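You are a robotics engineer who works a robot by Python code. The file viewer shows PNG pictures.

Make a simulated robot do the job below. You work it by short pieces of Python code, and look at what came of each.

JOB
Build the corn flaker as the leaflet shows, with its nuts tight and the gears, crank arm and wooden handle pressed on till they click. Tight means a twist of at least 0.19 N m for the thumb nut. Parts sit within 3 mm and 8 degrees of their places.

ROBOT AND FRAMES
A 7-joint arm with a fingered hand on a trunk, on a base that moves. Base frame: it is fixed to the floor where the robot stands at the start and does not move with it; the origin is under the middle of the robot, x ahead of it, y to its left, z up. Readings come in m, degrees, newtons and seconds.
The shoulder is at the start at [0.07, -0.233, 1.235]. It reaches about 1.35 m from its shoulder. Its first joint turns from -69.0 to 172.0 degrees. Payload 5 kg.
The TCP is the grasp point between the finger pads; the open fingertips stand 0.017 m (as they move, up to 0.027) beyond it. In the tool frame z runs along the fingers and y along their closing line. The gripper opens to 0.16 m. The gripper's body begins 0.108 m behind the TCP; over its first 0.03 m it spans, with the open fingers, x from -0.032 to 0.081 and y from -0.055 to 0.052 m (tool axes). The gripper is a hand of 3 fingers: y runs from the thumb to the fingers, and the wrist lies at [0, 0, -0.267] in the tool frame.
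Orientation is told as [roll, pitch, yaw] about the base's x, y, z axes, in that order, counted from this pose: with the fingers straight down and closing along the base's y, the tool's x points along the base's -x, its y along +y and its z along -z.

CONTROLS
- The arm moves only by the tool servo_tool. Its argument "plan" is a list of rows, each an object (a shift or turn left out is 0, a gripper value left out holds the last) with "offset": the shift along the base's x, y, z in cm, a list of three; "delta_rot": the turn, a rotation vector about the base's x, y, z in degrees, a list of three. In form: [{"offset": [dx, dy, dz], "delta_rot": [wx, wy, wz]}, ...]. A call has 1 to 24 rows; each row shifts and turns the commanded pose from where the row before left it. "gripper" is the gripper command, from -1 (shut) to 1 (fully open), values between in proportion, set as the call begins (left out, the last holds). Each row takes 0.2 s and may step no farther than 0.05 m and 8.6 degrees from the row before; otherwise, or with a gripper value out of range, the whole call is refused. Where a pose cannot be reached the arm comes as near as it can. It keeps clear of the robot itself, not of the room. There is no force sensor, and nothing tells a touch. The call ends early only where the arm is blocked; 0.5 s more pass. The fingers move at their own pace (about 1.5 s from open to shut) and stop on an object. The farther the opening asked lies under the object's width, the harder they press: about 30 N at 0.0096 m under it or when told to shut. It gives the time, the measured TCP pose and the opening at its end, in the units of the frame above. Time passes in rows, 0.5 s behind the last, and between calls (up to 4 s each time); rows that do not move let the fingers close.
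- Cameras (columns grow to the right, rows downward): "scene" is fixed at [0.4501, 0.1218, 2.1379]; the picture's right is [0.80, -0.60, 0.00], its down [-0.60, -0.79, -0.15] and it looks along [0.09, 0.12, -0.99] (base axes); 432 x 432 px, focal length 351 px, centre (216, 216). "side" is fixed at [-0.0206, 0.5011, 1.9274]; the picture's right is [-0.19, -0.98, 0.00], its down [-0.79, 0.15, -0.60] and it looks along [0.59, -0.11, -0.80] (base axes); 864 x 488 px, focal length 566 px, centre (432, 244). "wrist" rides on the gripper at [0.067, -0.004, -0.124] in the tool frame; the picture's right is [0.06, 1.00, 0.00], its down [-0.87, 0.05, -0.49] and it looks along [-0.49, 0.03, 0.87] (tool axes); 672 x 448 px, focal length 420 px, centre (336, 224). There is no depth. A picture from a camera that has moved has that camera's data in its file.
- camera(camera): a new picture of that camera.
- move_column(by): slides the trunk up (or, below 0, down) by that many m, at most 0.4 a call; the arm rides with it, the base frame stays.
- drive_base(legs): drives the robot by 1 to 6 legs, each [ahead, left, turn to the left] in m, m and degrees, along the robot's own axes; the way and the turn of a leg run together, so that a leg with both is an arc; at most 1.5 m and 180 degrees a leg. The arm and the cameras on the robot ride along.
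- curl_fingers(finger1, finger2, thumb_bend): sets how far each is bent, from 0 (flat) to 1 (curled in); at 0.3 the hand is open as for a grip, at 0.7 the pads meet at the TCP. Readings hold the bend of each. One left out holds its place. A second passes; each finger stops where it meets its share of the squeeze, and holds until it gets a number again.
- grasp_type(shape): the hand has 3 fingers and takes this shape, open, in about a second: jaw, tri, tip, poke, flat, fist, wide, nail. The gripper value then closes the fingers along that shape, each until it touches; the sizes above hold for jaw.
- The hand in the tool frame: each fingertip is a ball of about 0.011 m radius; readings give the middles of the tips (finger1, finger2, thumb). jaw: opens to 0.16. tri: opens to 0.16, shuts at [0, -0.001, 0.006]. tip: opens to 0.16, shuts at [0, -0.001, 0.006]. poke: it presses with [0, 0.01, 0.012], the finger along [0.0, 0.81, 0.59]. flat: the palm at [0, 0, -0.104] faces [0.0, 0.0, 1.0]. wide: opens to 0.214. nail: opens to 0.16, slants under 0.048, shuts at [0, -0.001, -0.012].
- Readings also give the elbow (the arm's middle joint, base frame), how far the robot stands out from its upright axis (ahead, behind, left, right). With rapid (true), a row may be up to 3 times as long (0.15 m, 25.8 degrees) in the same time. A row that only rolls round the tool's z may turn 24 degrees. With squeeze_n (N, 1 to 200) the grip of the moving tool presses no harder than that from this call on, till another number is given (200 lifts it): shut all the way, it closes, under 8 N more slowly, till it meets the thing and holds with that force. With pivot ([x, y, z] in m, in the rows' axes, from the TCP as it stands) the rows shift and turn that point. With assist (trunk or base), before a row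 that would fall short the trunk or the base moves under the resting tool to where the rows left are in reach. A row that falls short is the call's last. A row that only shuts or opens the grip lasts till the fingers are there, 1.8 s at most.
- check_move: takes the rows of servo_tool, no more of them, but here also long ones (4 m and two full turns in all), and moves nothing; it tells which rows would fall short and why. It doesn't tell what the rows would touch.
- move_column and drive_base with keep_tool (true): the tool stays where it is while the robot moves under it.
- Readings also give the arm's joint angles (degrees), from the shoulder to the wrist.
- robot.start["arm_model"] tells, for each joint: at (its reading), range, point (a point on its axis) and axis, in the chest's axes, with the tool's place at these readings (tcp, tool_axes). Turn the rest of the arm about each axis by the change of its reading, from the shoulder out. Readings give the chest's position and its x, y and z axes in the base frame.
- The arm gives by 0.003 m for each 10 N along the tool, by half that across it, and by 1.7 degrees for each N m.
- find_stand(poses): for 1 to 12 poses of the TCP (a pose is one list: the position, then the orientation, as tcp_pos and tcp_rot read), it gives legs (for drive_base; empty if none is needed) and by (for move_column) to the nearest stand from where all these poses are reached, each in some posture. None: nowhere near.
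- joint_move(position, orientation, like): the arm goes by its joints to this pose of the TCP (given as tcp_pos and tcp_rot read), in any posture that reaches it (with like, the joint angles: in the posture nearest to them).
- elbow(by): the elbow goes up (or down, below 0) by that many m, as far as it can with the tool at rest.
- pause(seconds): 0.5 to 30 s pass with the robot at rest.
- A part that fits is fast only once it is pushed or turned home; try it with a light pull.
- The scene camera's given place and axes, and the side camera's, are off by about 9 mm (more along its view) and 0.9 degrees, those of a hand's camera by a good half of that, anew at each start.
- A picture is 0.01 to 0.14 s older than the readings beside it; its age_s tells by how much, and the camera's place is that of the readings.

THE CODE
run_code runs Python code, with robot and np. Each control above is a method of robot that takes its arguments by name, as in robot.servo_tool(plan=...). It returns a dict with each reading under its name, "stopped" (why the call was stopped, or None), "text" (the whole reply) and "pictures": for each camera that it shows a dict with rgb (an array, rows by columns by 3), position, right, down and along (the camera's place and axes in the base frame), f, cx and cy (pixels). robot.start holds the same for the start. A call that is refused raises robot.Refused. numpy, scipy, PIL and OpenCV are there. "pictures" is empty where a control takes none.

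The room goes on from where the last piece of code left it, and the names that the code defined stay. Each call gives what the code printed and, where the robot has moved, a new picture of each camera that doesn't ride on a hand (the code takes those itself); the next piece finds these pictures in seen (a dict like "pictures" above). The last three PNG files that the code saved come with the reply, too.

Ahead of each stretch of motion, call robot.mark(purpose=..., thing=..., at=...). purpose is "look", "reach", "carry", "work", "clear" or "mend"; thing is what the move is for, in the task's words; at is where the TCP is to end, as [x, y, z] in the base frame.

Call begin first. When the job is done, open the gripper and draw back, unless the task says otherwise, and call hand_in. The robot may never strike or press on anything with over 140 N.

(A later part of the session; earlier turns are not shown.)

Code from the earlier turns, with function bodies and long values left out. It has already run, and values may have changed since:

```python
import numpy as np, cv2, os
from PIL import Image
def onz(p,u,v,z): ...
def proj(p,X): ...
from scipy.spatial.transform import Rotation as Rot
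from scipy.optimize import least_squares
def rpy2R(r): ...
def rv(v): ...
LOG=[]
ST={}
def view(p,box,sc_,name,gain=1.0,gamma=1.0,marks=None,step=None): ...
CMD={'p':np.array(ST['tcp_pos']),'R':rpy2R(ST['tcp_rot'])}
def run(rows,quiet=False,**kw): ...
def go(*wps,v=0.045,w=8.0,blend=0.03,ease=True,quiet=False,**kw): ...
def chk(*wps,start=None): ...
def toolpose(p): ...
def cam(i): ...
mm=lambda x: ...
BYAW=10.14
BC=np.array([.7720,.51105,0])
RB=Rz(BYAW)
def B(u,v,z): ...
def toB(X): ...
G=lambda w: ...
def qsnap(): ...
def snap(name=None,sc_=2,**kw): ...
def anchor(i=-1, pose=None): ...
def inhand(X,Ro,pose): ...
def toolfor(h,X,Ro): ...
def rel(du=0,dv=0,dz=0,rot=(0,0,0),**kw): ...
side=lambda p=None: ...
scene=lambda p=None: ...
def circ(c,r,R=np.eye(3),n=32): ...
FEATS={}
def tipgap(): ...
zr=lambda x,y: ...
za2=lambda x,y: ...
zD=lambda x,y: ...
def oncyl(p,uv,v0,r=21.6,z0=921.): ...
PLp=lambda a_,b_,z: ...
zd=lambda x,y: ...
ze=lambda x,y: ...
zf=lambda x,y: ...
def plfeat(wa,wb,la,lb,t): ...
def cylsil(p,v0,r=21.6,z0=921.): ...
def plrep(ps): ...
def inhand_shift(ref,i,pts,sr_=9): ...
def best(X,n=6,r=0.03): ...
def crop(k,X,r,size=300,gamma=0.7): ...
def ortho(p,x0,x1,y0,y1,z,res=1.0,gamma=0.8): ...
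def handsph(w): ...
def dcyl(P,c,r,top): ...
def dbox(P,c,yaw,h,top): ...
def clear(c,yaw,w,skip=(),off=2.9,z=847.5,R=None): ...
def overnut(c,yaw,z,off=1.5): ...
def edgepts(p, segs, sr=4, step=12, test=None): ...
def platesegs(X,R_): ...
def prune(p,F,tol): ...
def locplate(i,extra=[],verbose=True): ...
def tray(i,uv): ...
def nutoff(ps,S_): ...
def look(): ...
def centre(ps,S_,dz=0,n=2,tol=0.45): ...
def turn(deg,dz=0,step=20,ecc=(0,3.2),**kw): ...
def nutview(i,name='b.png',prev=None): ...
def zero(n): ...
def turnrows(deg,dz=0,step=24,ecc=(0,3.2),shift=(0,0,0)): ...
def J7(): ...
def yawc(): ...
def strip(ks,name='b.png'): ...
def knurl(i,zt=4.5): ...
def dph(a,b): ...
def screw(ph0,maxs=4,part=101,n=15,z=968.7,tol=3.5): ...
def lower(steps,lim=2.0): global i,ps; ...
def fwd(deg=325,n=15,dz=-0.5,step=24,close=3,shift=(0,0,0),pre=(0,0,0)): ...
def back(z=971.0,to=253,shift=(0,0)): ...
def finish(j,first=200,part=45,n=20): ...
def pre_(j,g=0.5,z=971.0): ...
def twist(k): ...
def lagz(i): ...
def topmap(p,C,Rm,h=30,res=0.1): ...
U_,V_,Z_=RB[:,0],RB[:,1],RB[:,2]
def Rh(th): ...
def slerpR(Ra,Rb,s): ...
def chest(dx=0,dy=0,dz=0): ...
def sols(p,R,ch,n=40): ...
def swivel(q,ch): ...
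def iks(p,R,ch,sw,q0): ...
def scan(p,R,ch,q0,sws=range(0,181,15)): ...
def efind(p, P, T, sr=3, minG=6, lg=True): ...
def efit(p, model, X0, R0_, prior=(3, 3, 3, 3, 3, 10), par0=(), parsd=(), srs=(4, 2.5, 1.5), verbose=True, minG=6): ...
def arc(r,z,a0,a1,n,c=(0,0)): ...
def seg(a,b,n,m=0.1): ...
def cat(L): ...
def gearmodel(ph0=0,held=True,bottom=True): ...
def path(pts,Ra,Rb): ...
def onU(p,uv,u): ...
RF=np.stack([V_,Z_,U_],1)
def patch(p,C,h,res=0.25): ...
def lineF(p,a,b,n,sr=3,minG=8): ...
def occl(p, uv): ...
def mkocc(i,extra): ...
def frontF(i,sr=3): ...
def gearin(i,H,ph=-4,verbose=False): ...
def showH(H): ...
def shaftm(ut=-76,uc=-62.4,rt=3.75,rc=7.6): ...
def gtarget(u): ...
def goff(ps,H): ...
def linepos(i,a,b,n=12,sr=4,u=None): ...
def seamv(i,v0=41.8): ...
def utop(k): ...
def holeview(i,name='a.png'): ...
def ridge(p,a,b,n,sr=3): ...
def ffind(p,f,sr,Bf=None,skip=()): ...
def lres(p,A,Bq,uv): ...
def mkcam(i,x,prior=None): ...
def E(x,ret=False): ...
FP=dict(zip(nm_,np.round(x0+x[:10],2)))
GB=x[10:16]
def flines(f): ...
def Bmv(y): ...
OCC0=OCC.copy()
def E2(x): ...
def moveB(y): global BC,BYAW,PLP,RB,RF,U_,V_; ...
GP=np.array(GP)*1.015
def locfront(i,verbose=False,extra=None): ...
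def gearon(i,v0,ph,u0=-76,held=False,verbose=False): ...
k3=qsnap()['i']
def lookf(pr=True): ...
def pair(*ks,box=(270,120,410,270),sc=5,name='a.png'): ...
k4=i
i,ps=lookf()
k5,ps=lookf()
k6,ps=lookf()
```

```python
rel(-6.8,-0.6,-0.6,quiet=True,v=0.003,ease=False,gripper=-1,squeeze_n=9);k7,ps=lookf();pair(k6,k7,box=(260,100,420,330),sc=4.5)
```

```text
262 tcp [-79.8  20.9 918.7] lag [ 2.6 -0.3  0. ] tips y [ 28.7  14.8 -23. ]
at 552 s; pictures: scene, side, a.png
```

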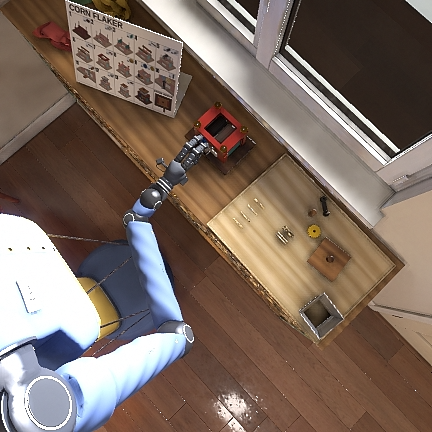

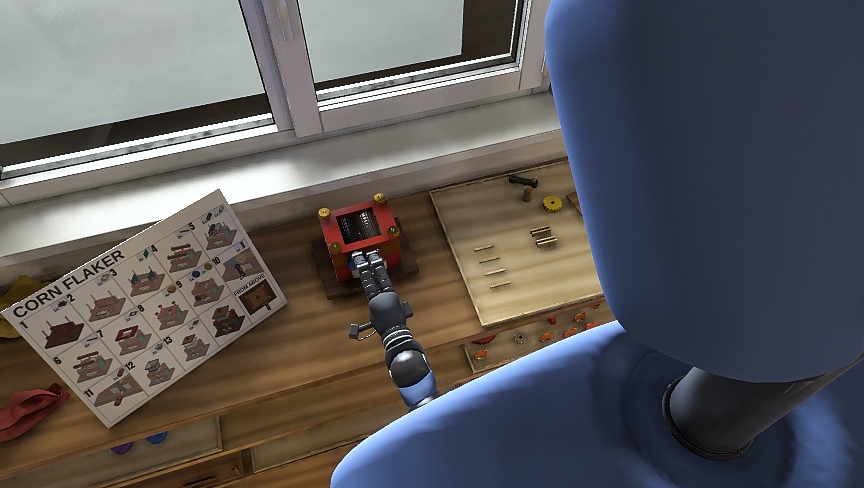

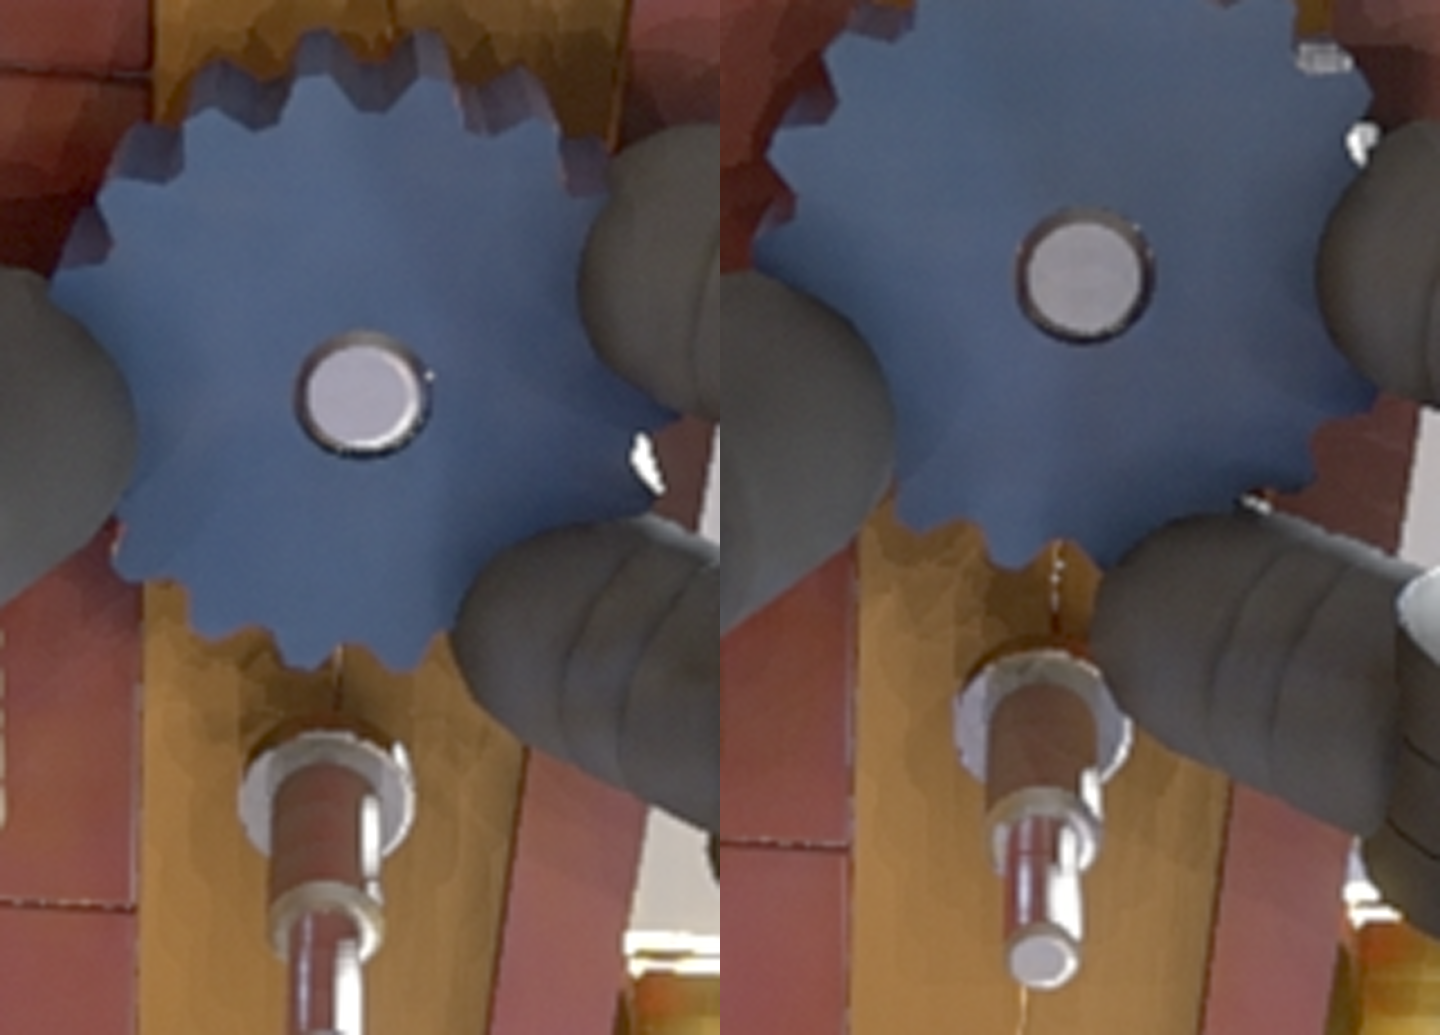

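```python
robot.mark(purpose='clear',thing='blue gear',at=B(-100,22,918).tolist())
run(zero(1),gripper=G(0.064),squeeze_n=200,quiet=True)
i=snap('b.png',gamma=0.8)
def refind(i,y0=(0,0,0),extra=[],apply=True,srs=(14,7,3),gear=None):
    L=flines(FP);x=np.r_[y0,np.zeros(6)]
    for sr in srs:
        ob=ffind(mkcam(i,GB+x[3:]),FP,sr,Bmv(x[:3]))
        def e(x):
            q=mkcam(i,GB+x[3:]);Bf=Bmv(x[:3]);return np.concatenate([lres(q,Bf(*L[n][0]),Bf(*L[n][1]),uv) for n,uv in ob.items()]+[(proj(q,Bf(*a))-np.array(b))*0.5 for a,b in extra])
        x=least_squares(lambda x:np.r_[e(x)/0.35,x[3:]/[.6,.6,.6,.1,.1,.1],(x[:3]-y0)/[8,8,4]],x,loss='soft_l1',f_scale=1.5).x
    print('flaker moved',x.round(2),'med',np.median(np.abs(e(x))).round(2),{n:len(v) for n,v in ob.items()})
    if apply: moveB(x[:3])
    return x[:3]
def showB(name='a.png'):
    brd=np.array([B(-85,109,840.4),B(85,109,840.4),B(85,-109,840.4),B(-85,-109,840.4),B(-85,109,840.4)]);sts=[B(a_*50.1,b_*64.4,969.7) for a_ in(-1,1) for b_ in(-1,1)]
    Image.fromarray(np.hstack([view(side(seen['side']),(300,180,440,320),6,None,gamma=0.7,marks=[brd]+sts),view(scene(seen['scene']),(170,90,270,190),8.4,None,gamma=0.7,marks=[brd]+sts)])).save(name)
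```

```text
snap 263 pose [693.5 511.1 919.5] [ 90.28  -0.09 -78.18] vs cmd [ 1.7 -0.1  0.8] [-0.03 -0.29 -0.02]
at 553 s; pictures: scene, side, b.png
```

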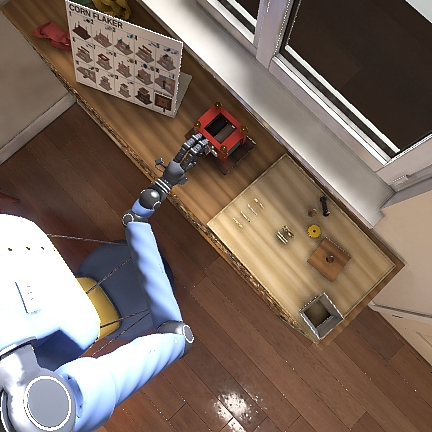

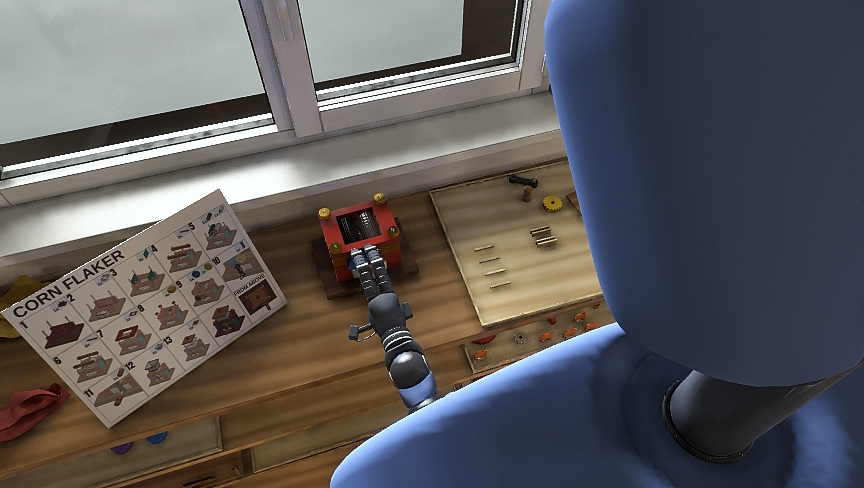

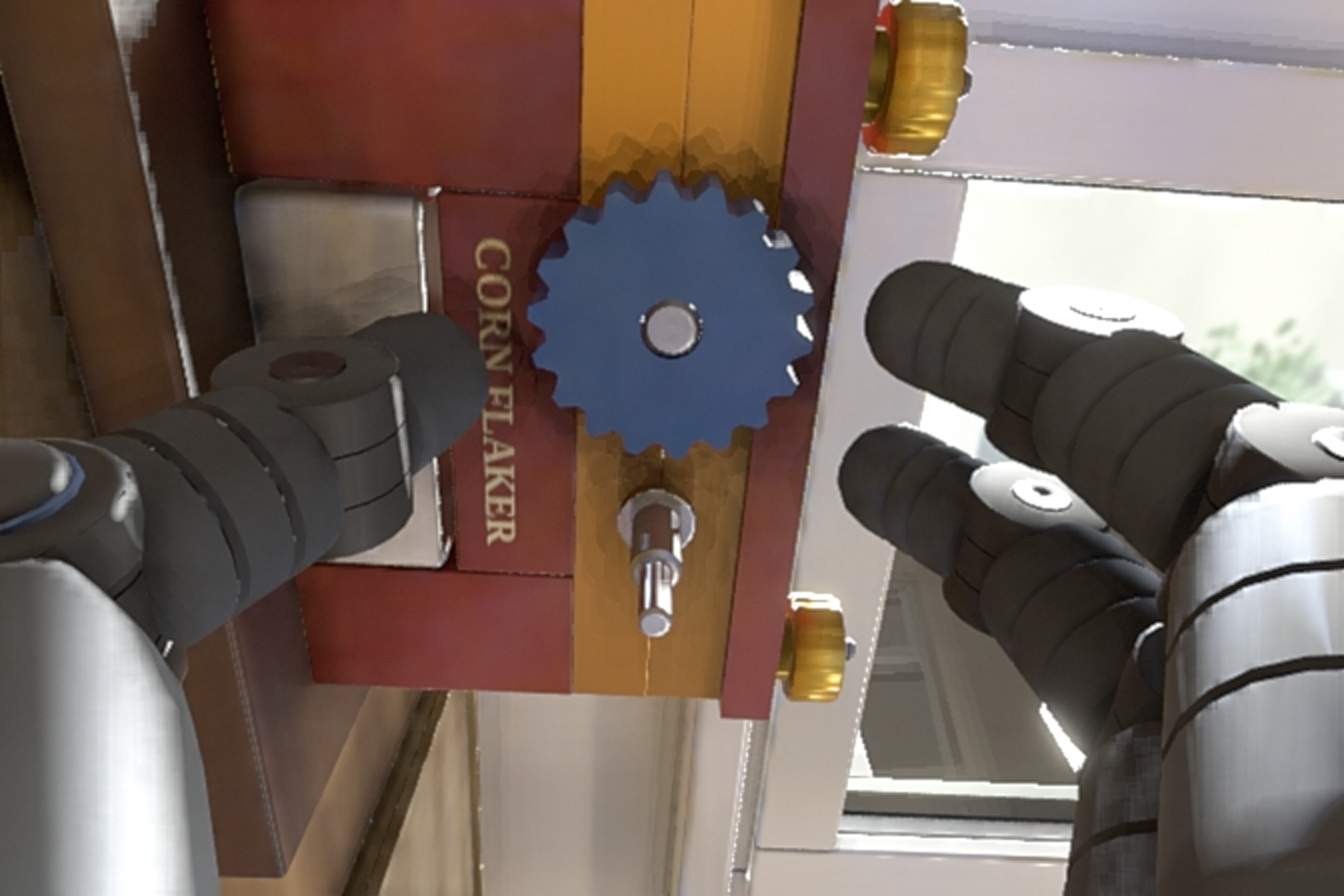

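```python
p=mkcam(i,GB)
pts=[((-57.6,-75.5,902.65),(572,692)),((-57.6,-75.5,840.5),(313,683)),((-61.7,-77.4,950.6),(769,719)),((-57.6,41.8,902.65),(581,200)),((-57.6,-40.7,902.65),(574,576)),((-57.6,41.8,840.5),(231,176))]
y=least_squares(lambda y:np.concatenate([proj(p,Bmv(y)(*a))-np.array(b)/2 for a,b in pts]),np.zeros(3));print(y.x,y.fun.round(1));y=y.x
OCC=mkocc(i,[circ(Bmv(y)(-70,23,920.4),0.028,RF)]);OCC[115:270,420:672]=255
refind(i,y,extra=[(a,np.array(b)/2) for a,b in pts[3:5]],srs=(4,3));showB();print(BC,BYAW)
ps=locfront(i,True)
def gearfit(i,v0,u0=-76.5,held=False):
    best_=None
    for ph in(-7,0,7):
        Xg,Rg,P,_=efit(cam(i),lambda:gearmodel(ph,held=held,bottom=False)(*GP),B(u0,v0,920.4),Rh(90),prior=(1,1,2,.5,.5,6),srs=(4,2,1.5),verbose=False)
        k,uv,n=efind(cam(i),P,gearmodel(ph,held=held,bottom=False)(*GP)[1]@Rg.T,1.5);s=(np.abs(((proj(cam(i),P[k])-uv)*n).sum(1))<0.4).sum()
        if best_ is None or s>best_[0]: best_=(s,toB(Xg),round(float((ph+Rot.from_matrix(Rh(90).T@Rg).as_rotvec(degrees=True)[2]+10)%20-10),1),P)
    return best_
g=gearfit(i,22.5);print(g[:3]);view(cam(i),(240,70,440,330),4,'b.png',marks=list(g[3])+[B(-96,-23,920.4),B(-81,-23,920.4)])
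```

```text
[ 4.4707  2.6236 -3.1116] [-0.6  0.5 -0.3 -0.6 -0.9  0.3 -1.3 -0.3 -0.7 -0.6  0.2  0.5]
flaker moved [ 3.69  2.98 -2.88  0.   -0.   -0.5   0.07 -0.12 -0.  ] med 0.2 {'walltop': 12, 'plbot': 12, 'pltop': 4, 'botL': 7, 'botR': 1, 'wR': 12, 'pR': 4}
[0.7799 0.5108 0.    ] 8.955531825242325
locfront 263 [-86.2  14.5 919.6] corr [ 0.  -0.  -0.5] [ 0.07 -0.09  0.01] {'walltop': 12, 'plbot': 12, 'pltop': 4, 'botL': 7, 'botR': 1, 'wR': 12, 'pR': 4} med 0.16
(np.int64(106), array([-77.4,  24.7, 920.1]), -6.4)
at 553 s; pictures: a.png, b.png
```

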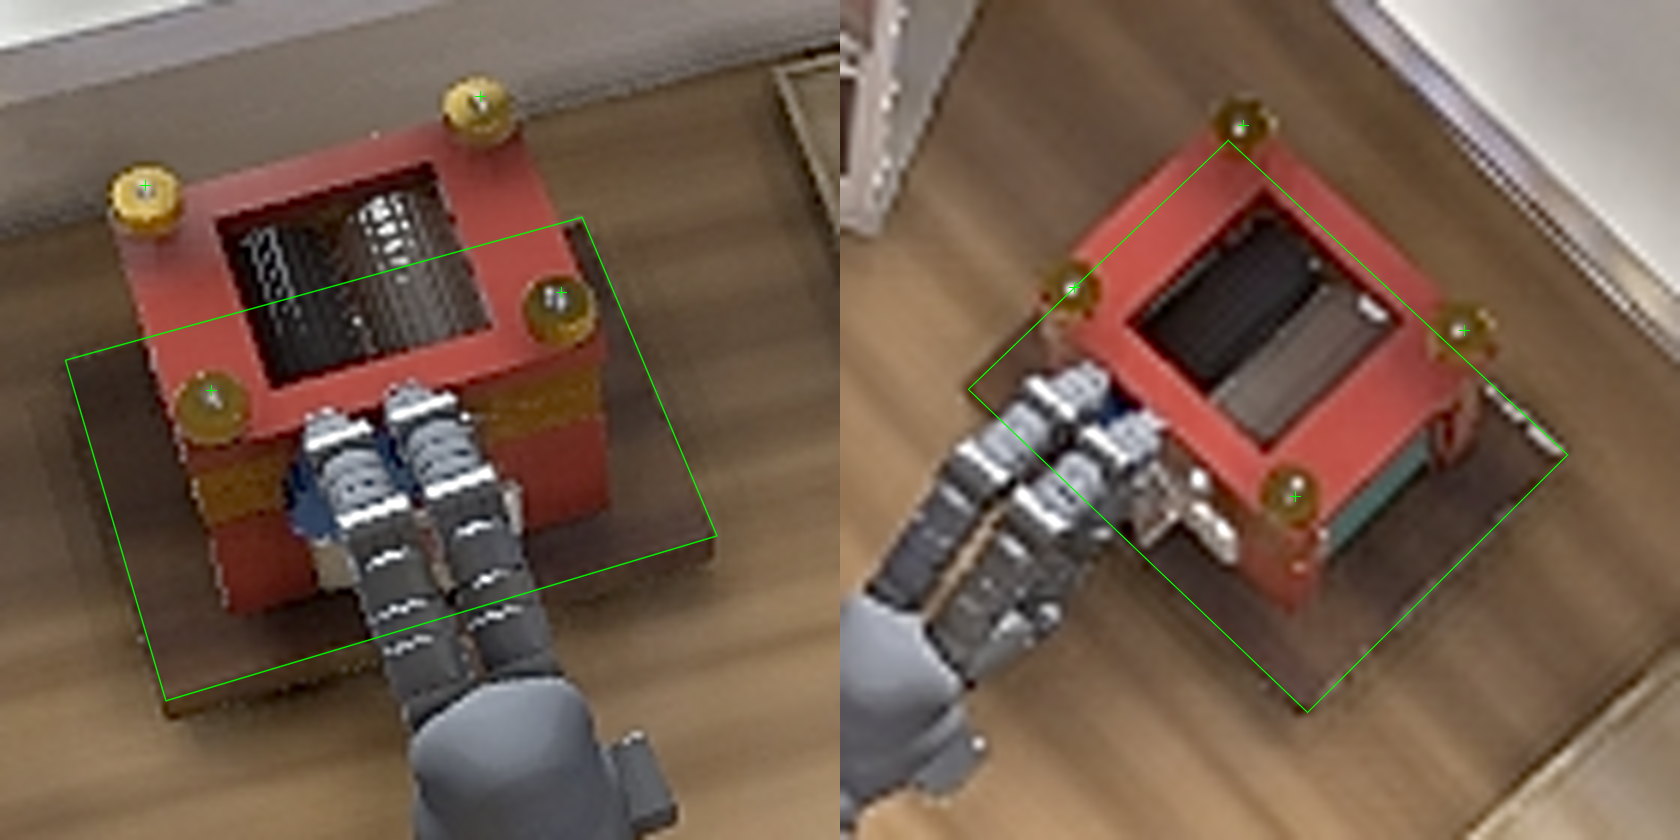

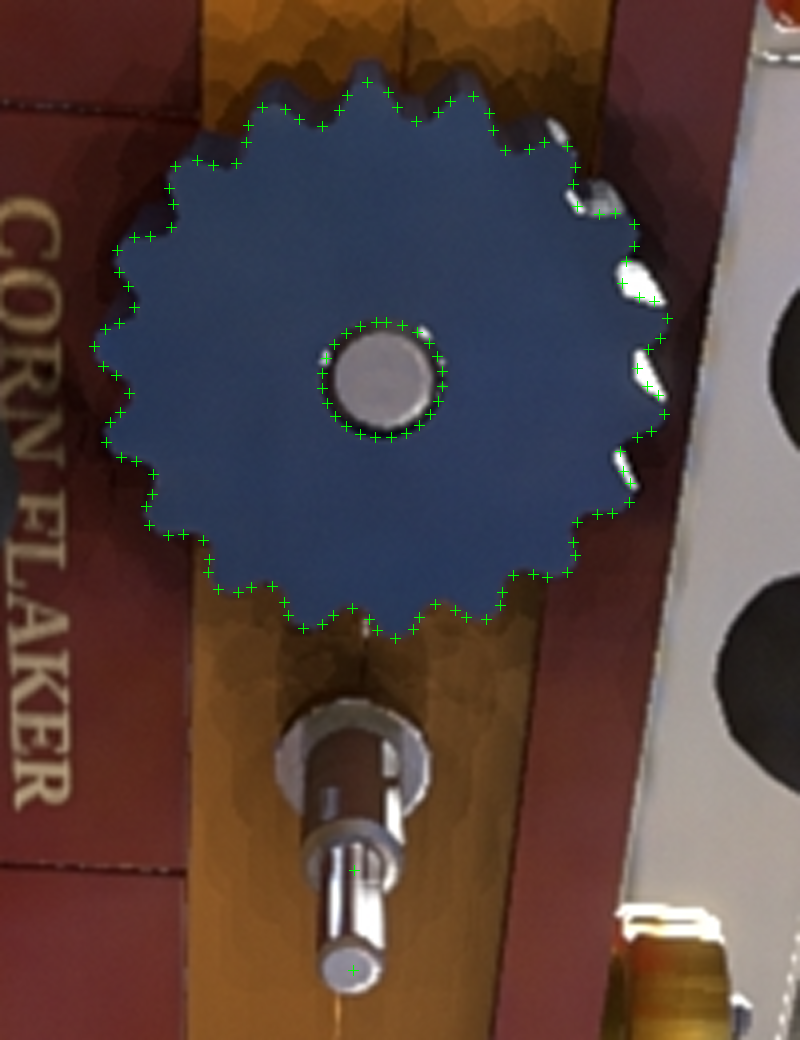

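```python
def holecrop(k,c=None):
    p=cam(k);img=p['rgb'].astype(np.float32)
    if c is None:
        m=(img[140:240,310:370].min(2)>105)&(np.ptp(img[140:240,310:370],axis=2)<45);n,lab,st,ce=cv2.connectedComponentsWithStats(m.astype(np.uint8));j=1+st[1:,4].argmax();c=ce[j]+[310.5,140.5]
    x0,y0=int(round(c[0]))-20,int(round(c[1]))-20;a=view(p,(x0,y0,x0+40,y0+40),10,None,gamma=0.6);cv2.putText(a,str(k),(5,25),0,0.8,(0,255,0),1);return a
Image.fromarray(np.vstack([np.hstack([holecrop(k) for k in r]) for r in([250,251,255,256],[260,261,262,263])])).save('a.png')
```

```text
at 553 s; pictures: a.png
```

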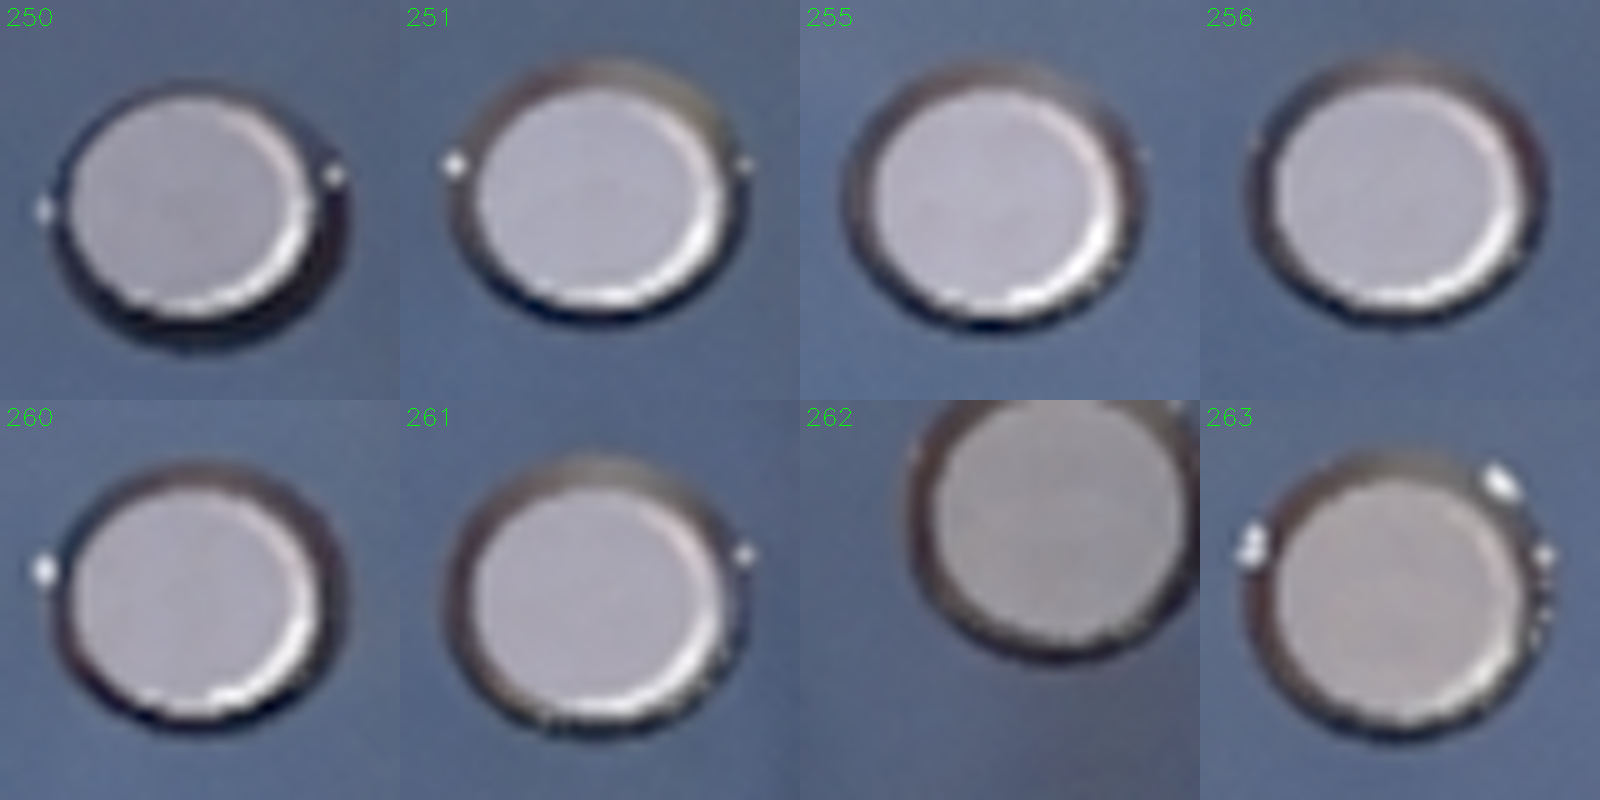

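```python
cY=np.array([0.8475,0.0225])
print([(y,round(clear(cY*1000,y,56,skip=('yellow','blue'),off=2.0)[0],1),clear(cY*1000,y,56,skip=('yellow','blue'),off=2.0)[1]) for y in range(-99,142,20)])
# silver shaft seen in the last picture
p=cam(i)
Xs,Rs,P2,par=efit(p,lambda r1,r2:cat([arc(r1,-95.5,0,345,20),arc(r2,-63.2,30,150,8),arc(r2,-63.2,210,330,8)]),B(0,-23,920.3),RF,prior=(1.5,1.5,0.01,0.01,0.01,0.01),par0=(2.8,7.8),parsd=(.5,.3),srs=(3,1.5));print(toB(Xs))
view(p,(290,230,370,330),9,'a.png',marks=list(P2))
```

```text
[(-99, 9.7, 'crank'), (-79, 8.1, 'pin'), (-59, -6.7, 'handle'), (-39, -12.8, 'handle'), (-19, -12.8, 'handle'), (1, -6.0, 'lid'), (21, -6.6, 'lid'), (41, 0.4, 'lid'), (61, 14.4, 'lid'), (81, 14.2, 'hold1'), (101, 7.3, 'pin'), (121, 6.5, 'handle'), (141, -11.6, 'handle')]
efit corr [ 0.27 -0.2  -0.   -0.    0.   -0.  ] par [3.02 8.23] n 36 in 22 med 0.37
[ -0.  -22.7 920.1]
at 553 s; pictures: a.png
```

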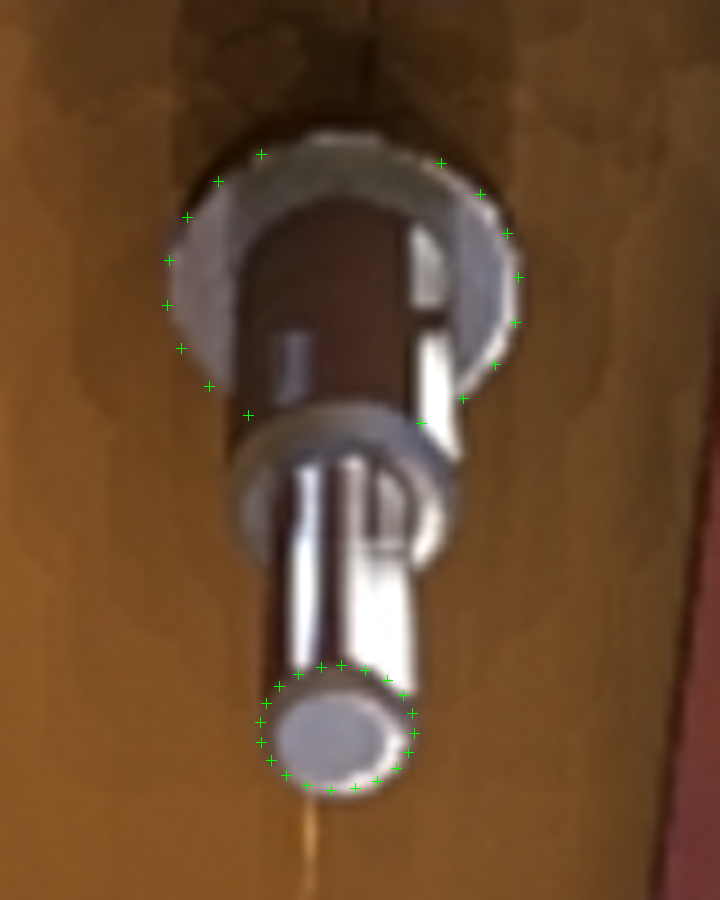

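```python
anchor(pose=ps);Ra=CMD['R'].copy();Ry_=rpy2R([0,0,61])
wps=[(B(-135,12,923),Ra)]+path([((0.645,0.36,0.975),0.1),((0.72,0.18,1.02),0.5),((0.82,0.05,0.99),0.9),(overnut(cY,61,935,2.0),1),(overnut(cY,61,885,2.0),1)],Ra,Ry_)
chk(*wps)
```

```text
every row is in reach
fingertips at the last pose, as now bent (base frame): [[0.804, 0.029, 0.877], [0.819, 0.055, 0.877], [0.886, 0.001, 0.878]]
at 553 s; pictures: scene, side
```

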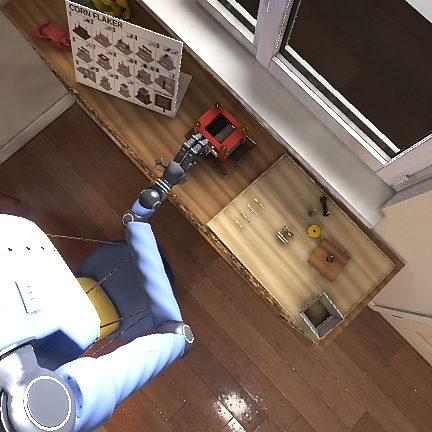

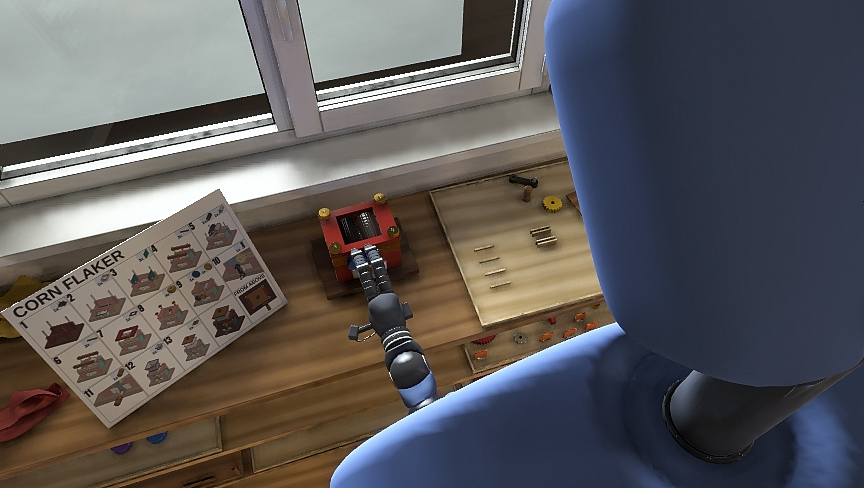

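```python
robot.mark(purpose='reach',thing='yellow gear',at=overnut(cY,61,847,2.0).tolist())
go(*wps,blend=0.025,gripper=G(0.058))
i=snap('a.png',marks=[circ([cY[0],cY[1],0.8415],0.0244)]);y1=i;print(ST['elbow'])
```

```text
t 558.7 tcp [0.8487 0.0208 0.8818] [0.0, -0.2, 61.1] err mm [-0.5 -0.7 -3.2] deg [ 0.18 -0.1   0.1 ] w 0.0577 q [79.2, 38.5, -105.0, 76.5, -66.7, -3.5, -22.5]
snap 264 pose [849.6  19.6 882. ] [ 0.01 -0.21 61.03] vs cmd [ 0.4 -1.9 -3. ] [ 0.19 -0.09  0.03]
[0.5231, -0.2022, 1.419]
at 559 s; pictures: scene, side, a.png
```

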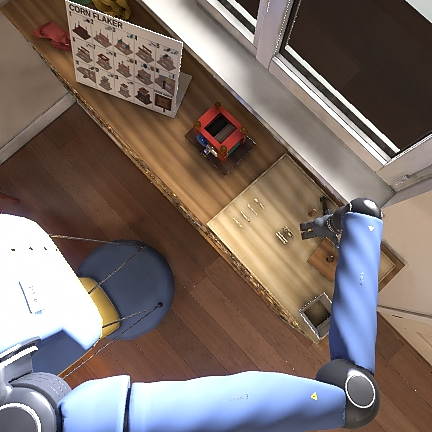

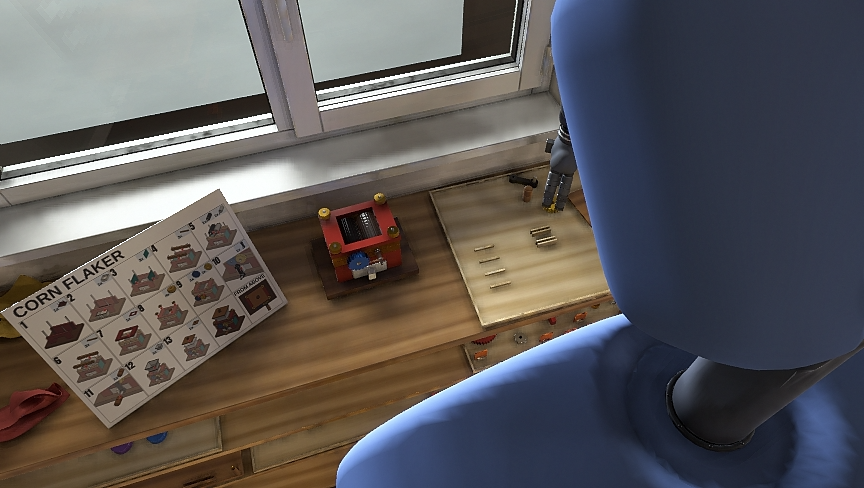

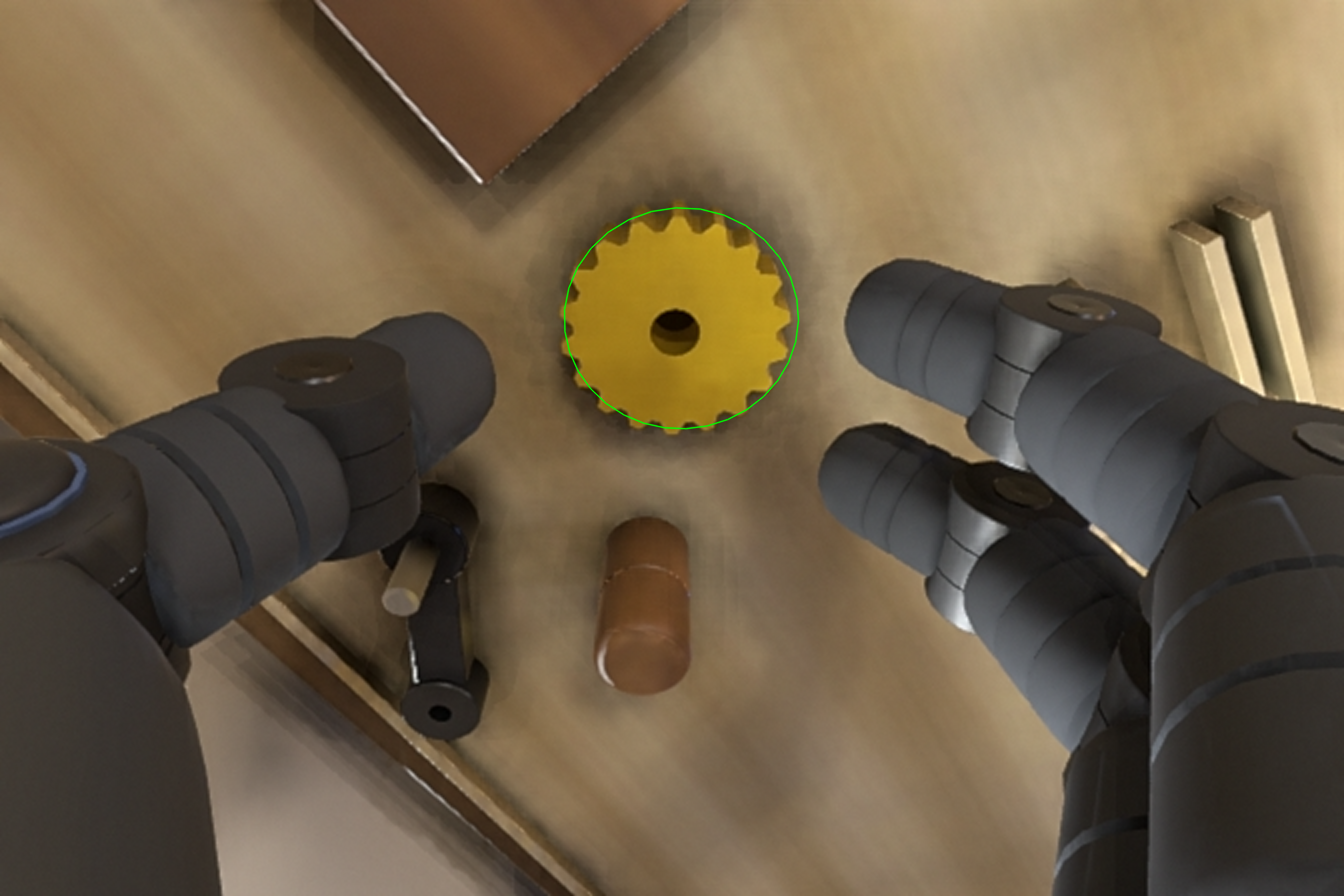

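```python
anchor(i);X=onz(cam(i),675.5/2,332/2,0.8415)
Xg,Rg,P,_=efit(cam(i),lambda:gearmodel(-3,held=False)(*GP),X,Ry_,prior=(3,3,2,0.1,0.1,5));print(mm(Xg))
cY=onz(cam(i),*proj(cam(i),Xg),0.8417)[:2];print(cY)
go((overnut(cY,61,847.0,2.2),61),v=0.012,gripper=G(0.052))
y2=snap('a.png');pt,Rt=toolpose(LOG[y2])
Xg,Rg,P,_=efit(cam(y2),lambda:gearmodel(-3,held=False)(*GP),np.r_[cY,0.8417],Ry_,prior=(3,3,2,0.1,0.1,5));print(mm(Xg),showH(inhand(Xg,Rg,(pt,Rt))))
```

```text
efit corr [-0.62 -0.04  1.03  0.   -0.01  0.82] par [] n 168 in 158 med 0.11
[849.5  23.7 840.5]
[0.8493 0.0233]
t 560.0 tcp [0.8509 0.0229 0.8466] [-0.1, -0.2, 61.1] err mm [-0.3  0.7 -0.4] deg [ 0.13 -0.18  0.1 ] w 0.0526 q [76.9, 37.0, -105.3, 73.6, -64.5, -4.0, -23.8]
snap 265 pose [850.9  22.5 846.8] [-0.08 -0.2  61.11] vs cmd [-0.3  0.2 -0.2] [ 0.14 -0.17  0.11]
efit corr [0.68 1.31 1.29 0.   0.01 0.74] par [] n 168 in 154 med 0.12
[847.8  23.3 840.4] (array([0.8, 3.2, 6.3]), array([-0.08,  0.22,  0.85]))
at 560 s; pictures: scene, side, a.png
```

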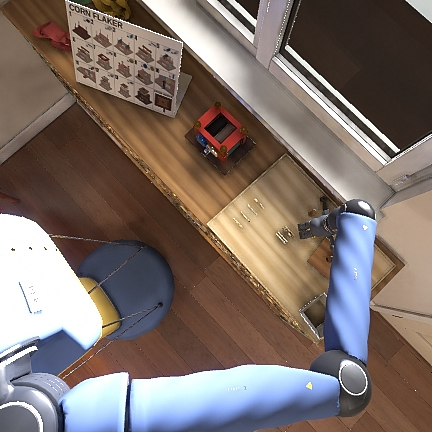

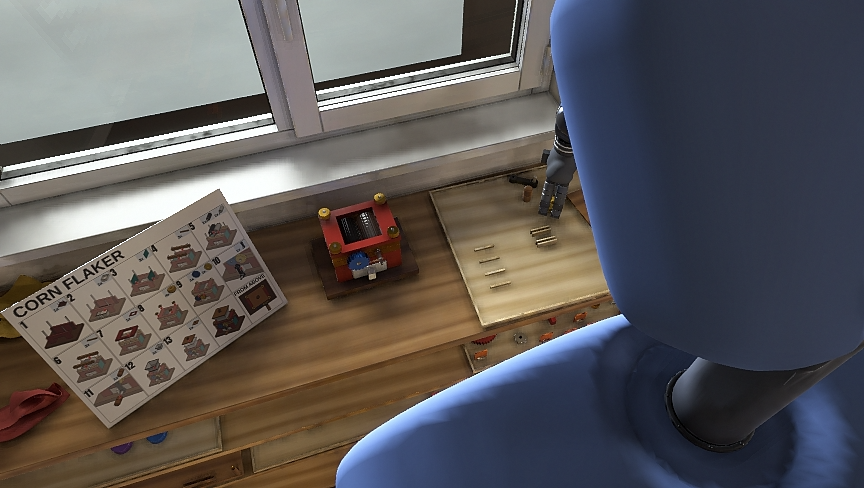

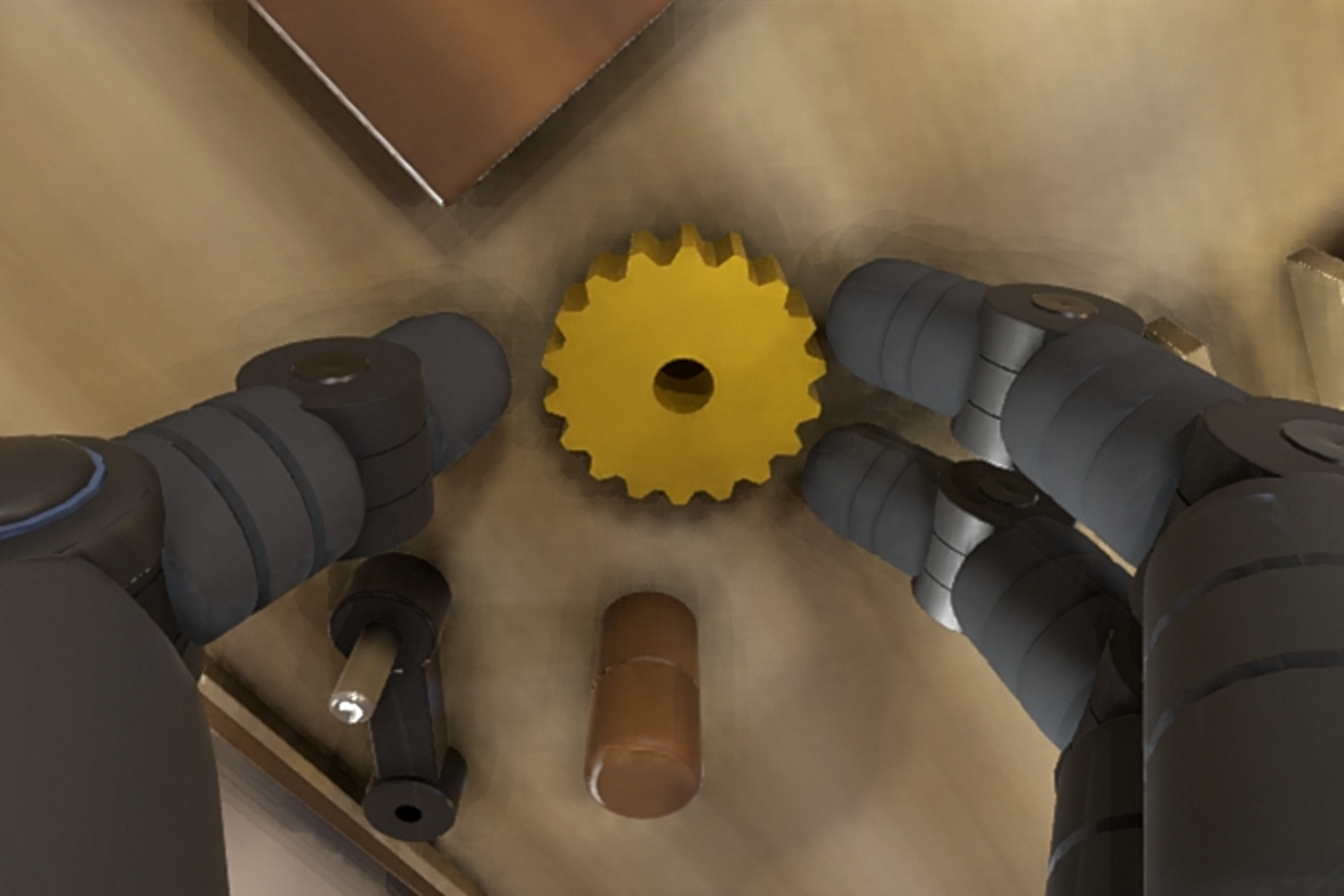

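```python
d=Rt@np.array([0.08,0.05,0.15])
run([{'offset':d.tolist()}]+zero(2),gripper=G(0.0305),squeeze_n=22)
y3=snap();print(ST['fingertips'],tipgap())
robot.mark(purpose='carry',thing='yellow gear',at=B(-82,-23,918).tolist())
go((CMD['p']+[0,0,0.014],61),v=0.008,ease=False)
y4=snap('a.png');print(ST['fingertips'],tipgap())
H,P=gearin(y4,(np.array([0,2.5,5])/1000,rv([0,0,0.8])),ph=-3,verbose=True);print(showH(H));view(cam(y4),(240,100,440,280),5,'b.png',gamma=0.7,marks=list(P))
```

```text
t 560.9 tcp [0.8501 0.0232 0.8459] [-0.1, -0.2, 61.1] err mm [-0.3  1.4  0.4] deg [ 0.13 -0.18  0.1 ] w 0.0388 q [76.8, 37.1, -105.3, 73.6, -64.4, -4.0, -23.9]
snap 266 pose [850.1  22.  846. ] [-0.03 -0.24 61.13] vs cmd [-0.3  0.2  0.5] [ 0.19 -0.14  0.13]
[[0.0147, 0.0289, 0.0061], [-0.0148, 0.028, 0.0052], [-0.0001, -0.0276, 0.0035]] 0.05605
t 561.8 tcp [0.8508 0.0244 0.861 ] [0.1, 0.3, 61.0] err mm [0.4 2.6 1.5] deg [-0.21  0.23 -0.  ] w 0.0384 q [77.7, 37.3, -105.0, 74.4, -65.8, -4.0, -23.2]
snap 267 pose [850.9  23.8 861. ] [ 0.05  0.24 61.01] vs cmd [0.5 2.  1.5] [-0.19  0.16  0.01]
[[0.0147, 0.0289, 0.0061], [-0.0148, 0.028, 0.0052], [-0.0001, -0.0276, 0.0035]] 0.05605
efit corr [ 0.19  0.45 -0.34  0.66 -0.59  0.29] par [] n 125 in 112 med 0.14
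(array([0.2, 3. , 4.7]), array([ 0.66, -0.58,  1.09]))
at 562 s; pictures: scene, side, a.png, b.png
```

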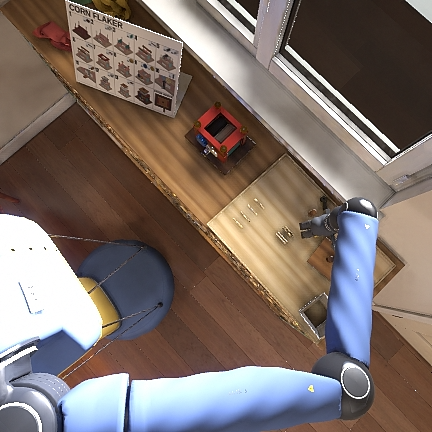

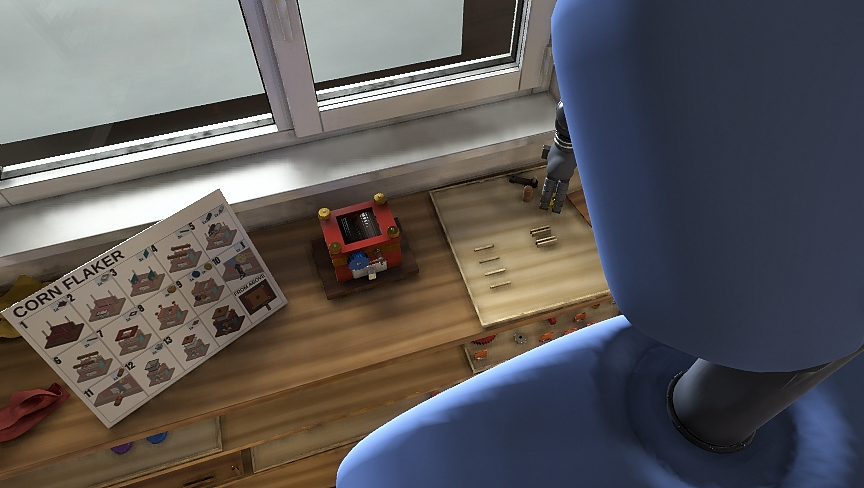

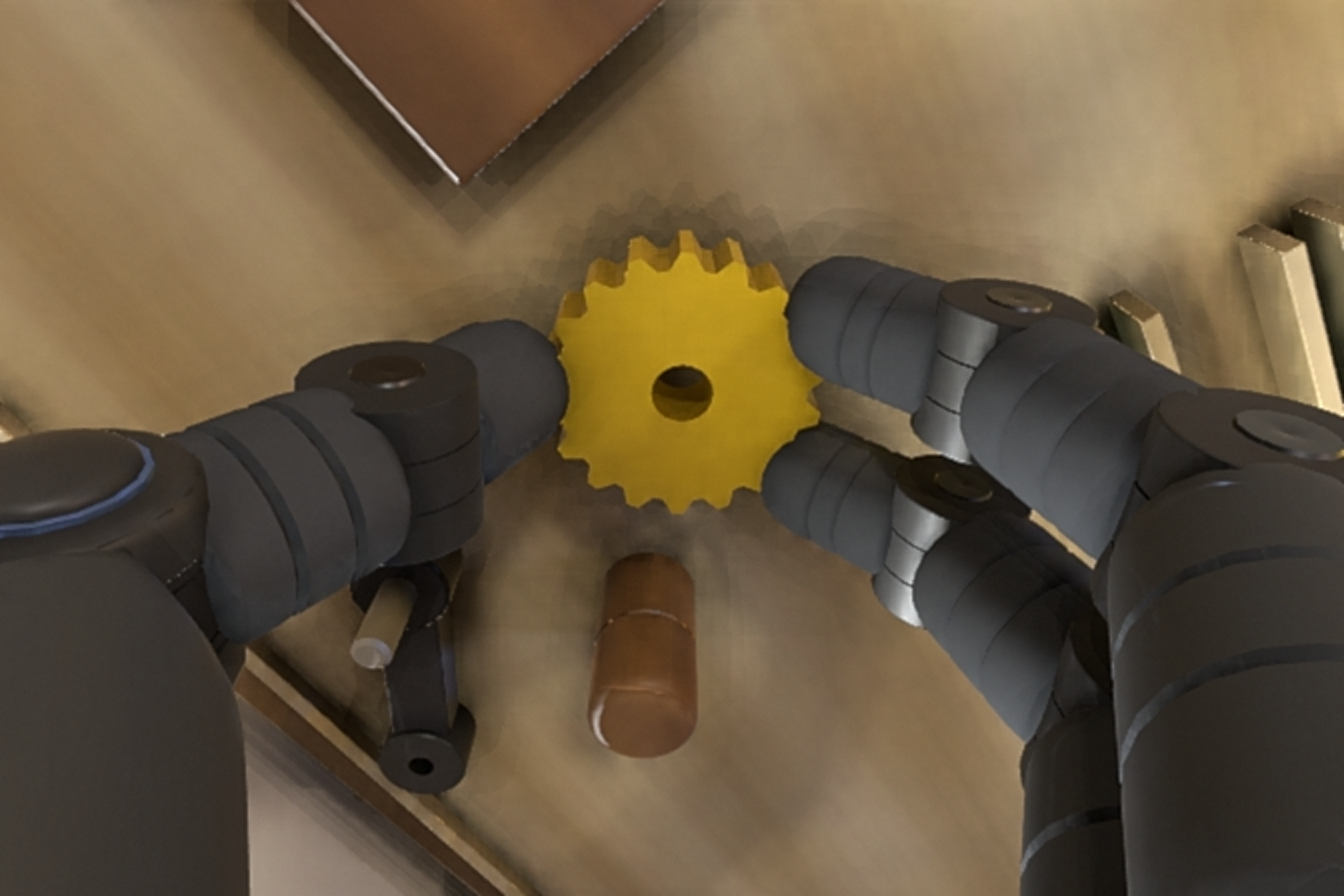

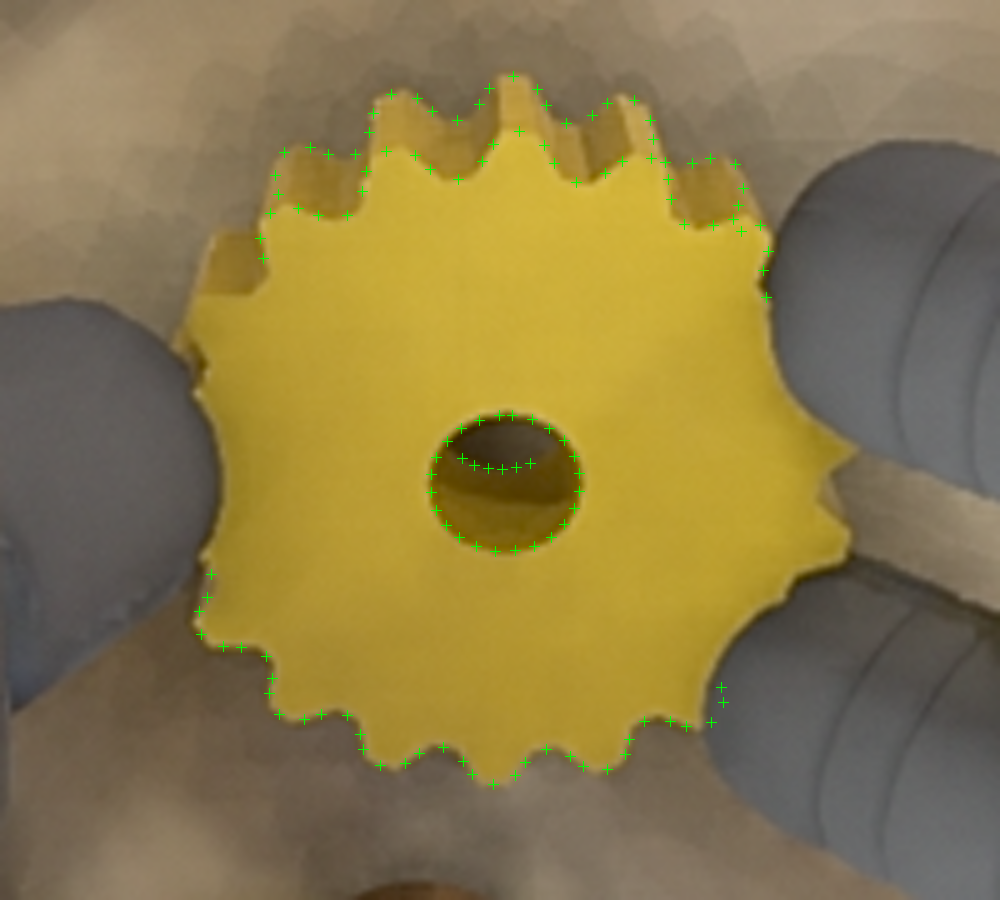

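```python
H=(np.array([0.0,3.0,5.0])/1000,rv([0.6,-0.5,1.1]));HY=H
SH=(-22.9,920.2);RG=Rh(90)@rv([0,0,-0.6])   # model teeth at -3 deg -> -3.6
p1,R1=toolfor(H,gtarget(-121),RG);p1=p1-GB[:3]/1000
p0=CMD['p'].copy()
wps=path([(p0+[-0.004,0,0.075],0),((0.80,0.07,1.0),0.15),((0.71,0.19,1.02),0.55),((0.64,0.35,0.965),0.92),(p1-U_*0.035,1),(p1,1)],Ry_,R1)
chk(*wps)
go(*wps,blend=0.03)
i=qsnap()['i'];OCC=OCC0.copy();cv2.circle(OCC,tuple(proj(cam(i),B(-72,23,920)).astype(int).tolist()),72,255,-1);ps=locfront(i,True);print(goff(ps,H))
view(cam(i),(0,0,672,448),2,'a.png',gamma=0.8,marks=[q for f in FEATS[i] for q in np.reshape(f[1],(-1,2))]+[np.array([B(-63.5,-23,920.4),B(-95.5,-23,920.4)])])
```

```text
every row is in reach
fingertips at the last pose, as now bent (base frame): [[0.663, 0.486, 0.946], [0.667, 0.456, 0.946], [0.664, 0.469, 0.889]]
t 567.1 tcp [0.6602 0.4692 0.9182] [90.4, -1.5, -80.6] err mm [0.2 1.5 1.6] deg [ 0.17  0.22 -0.06] w 0.0383 q [14.6, 15.9, -81.1, 96.1, 69.3, -13.0, 10.9]
locfront 268 [-125.8  -21.6  918.5] corr [-0.3  0.  -0.2] [0.03 0.01 0.01] {'walltop': 3, 'plbot': 1, 'pltop': 5} med 0.06
(np.float64(-107.32524434034963), array([-1.4028, -1.283 ]), array([-0.    , -0.2007, -0.071 ]))
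at 567 s; pictures: scene, side, a.png
```

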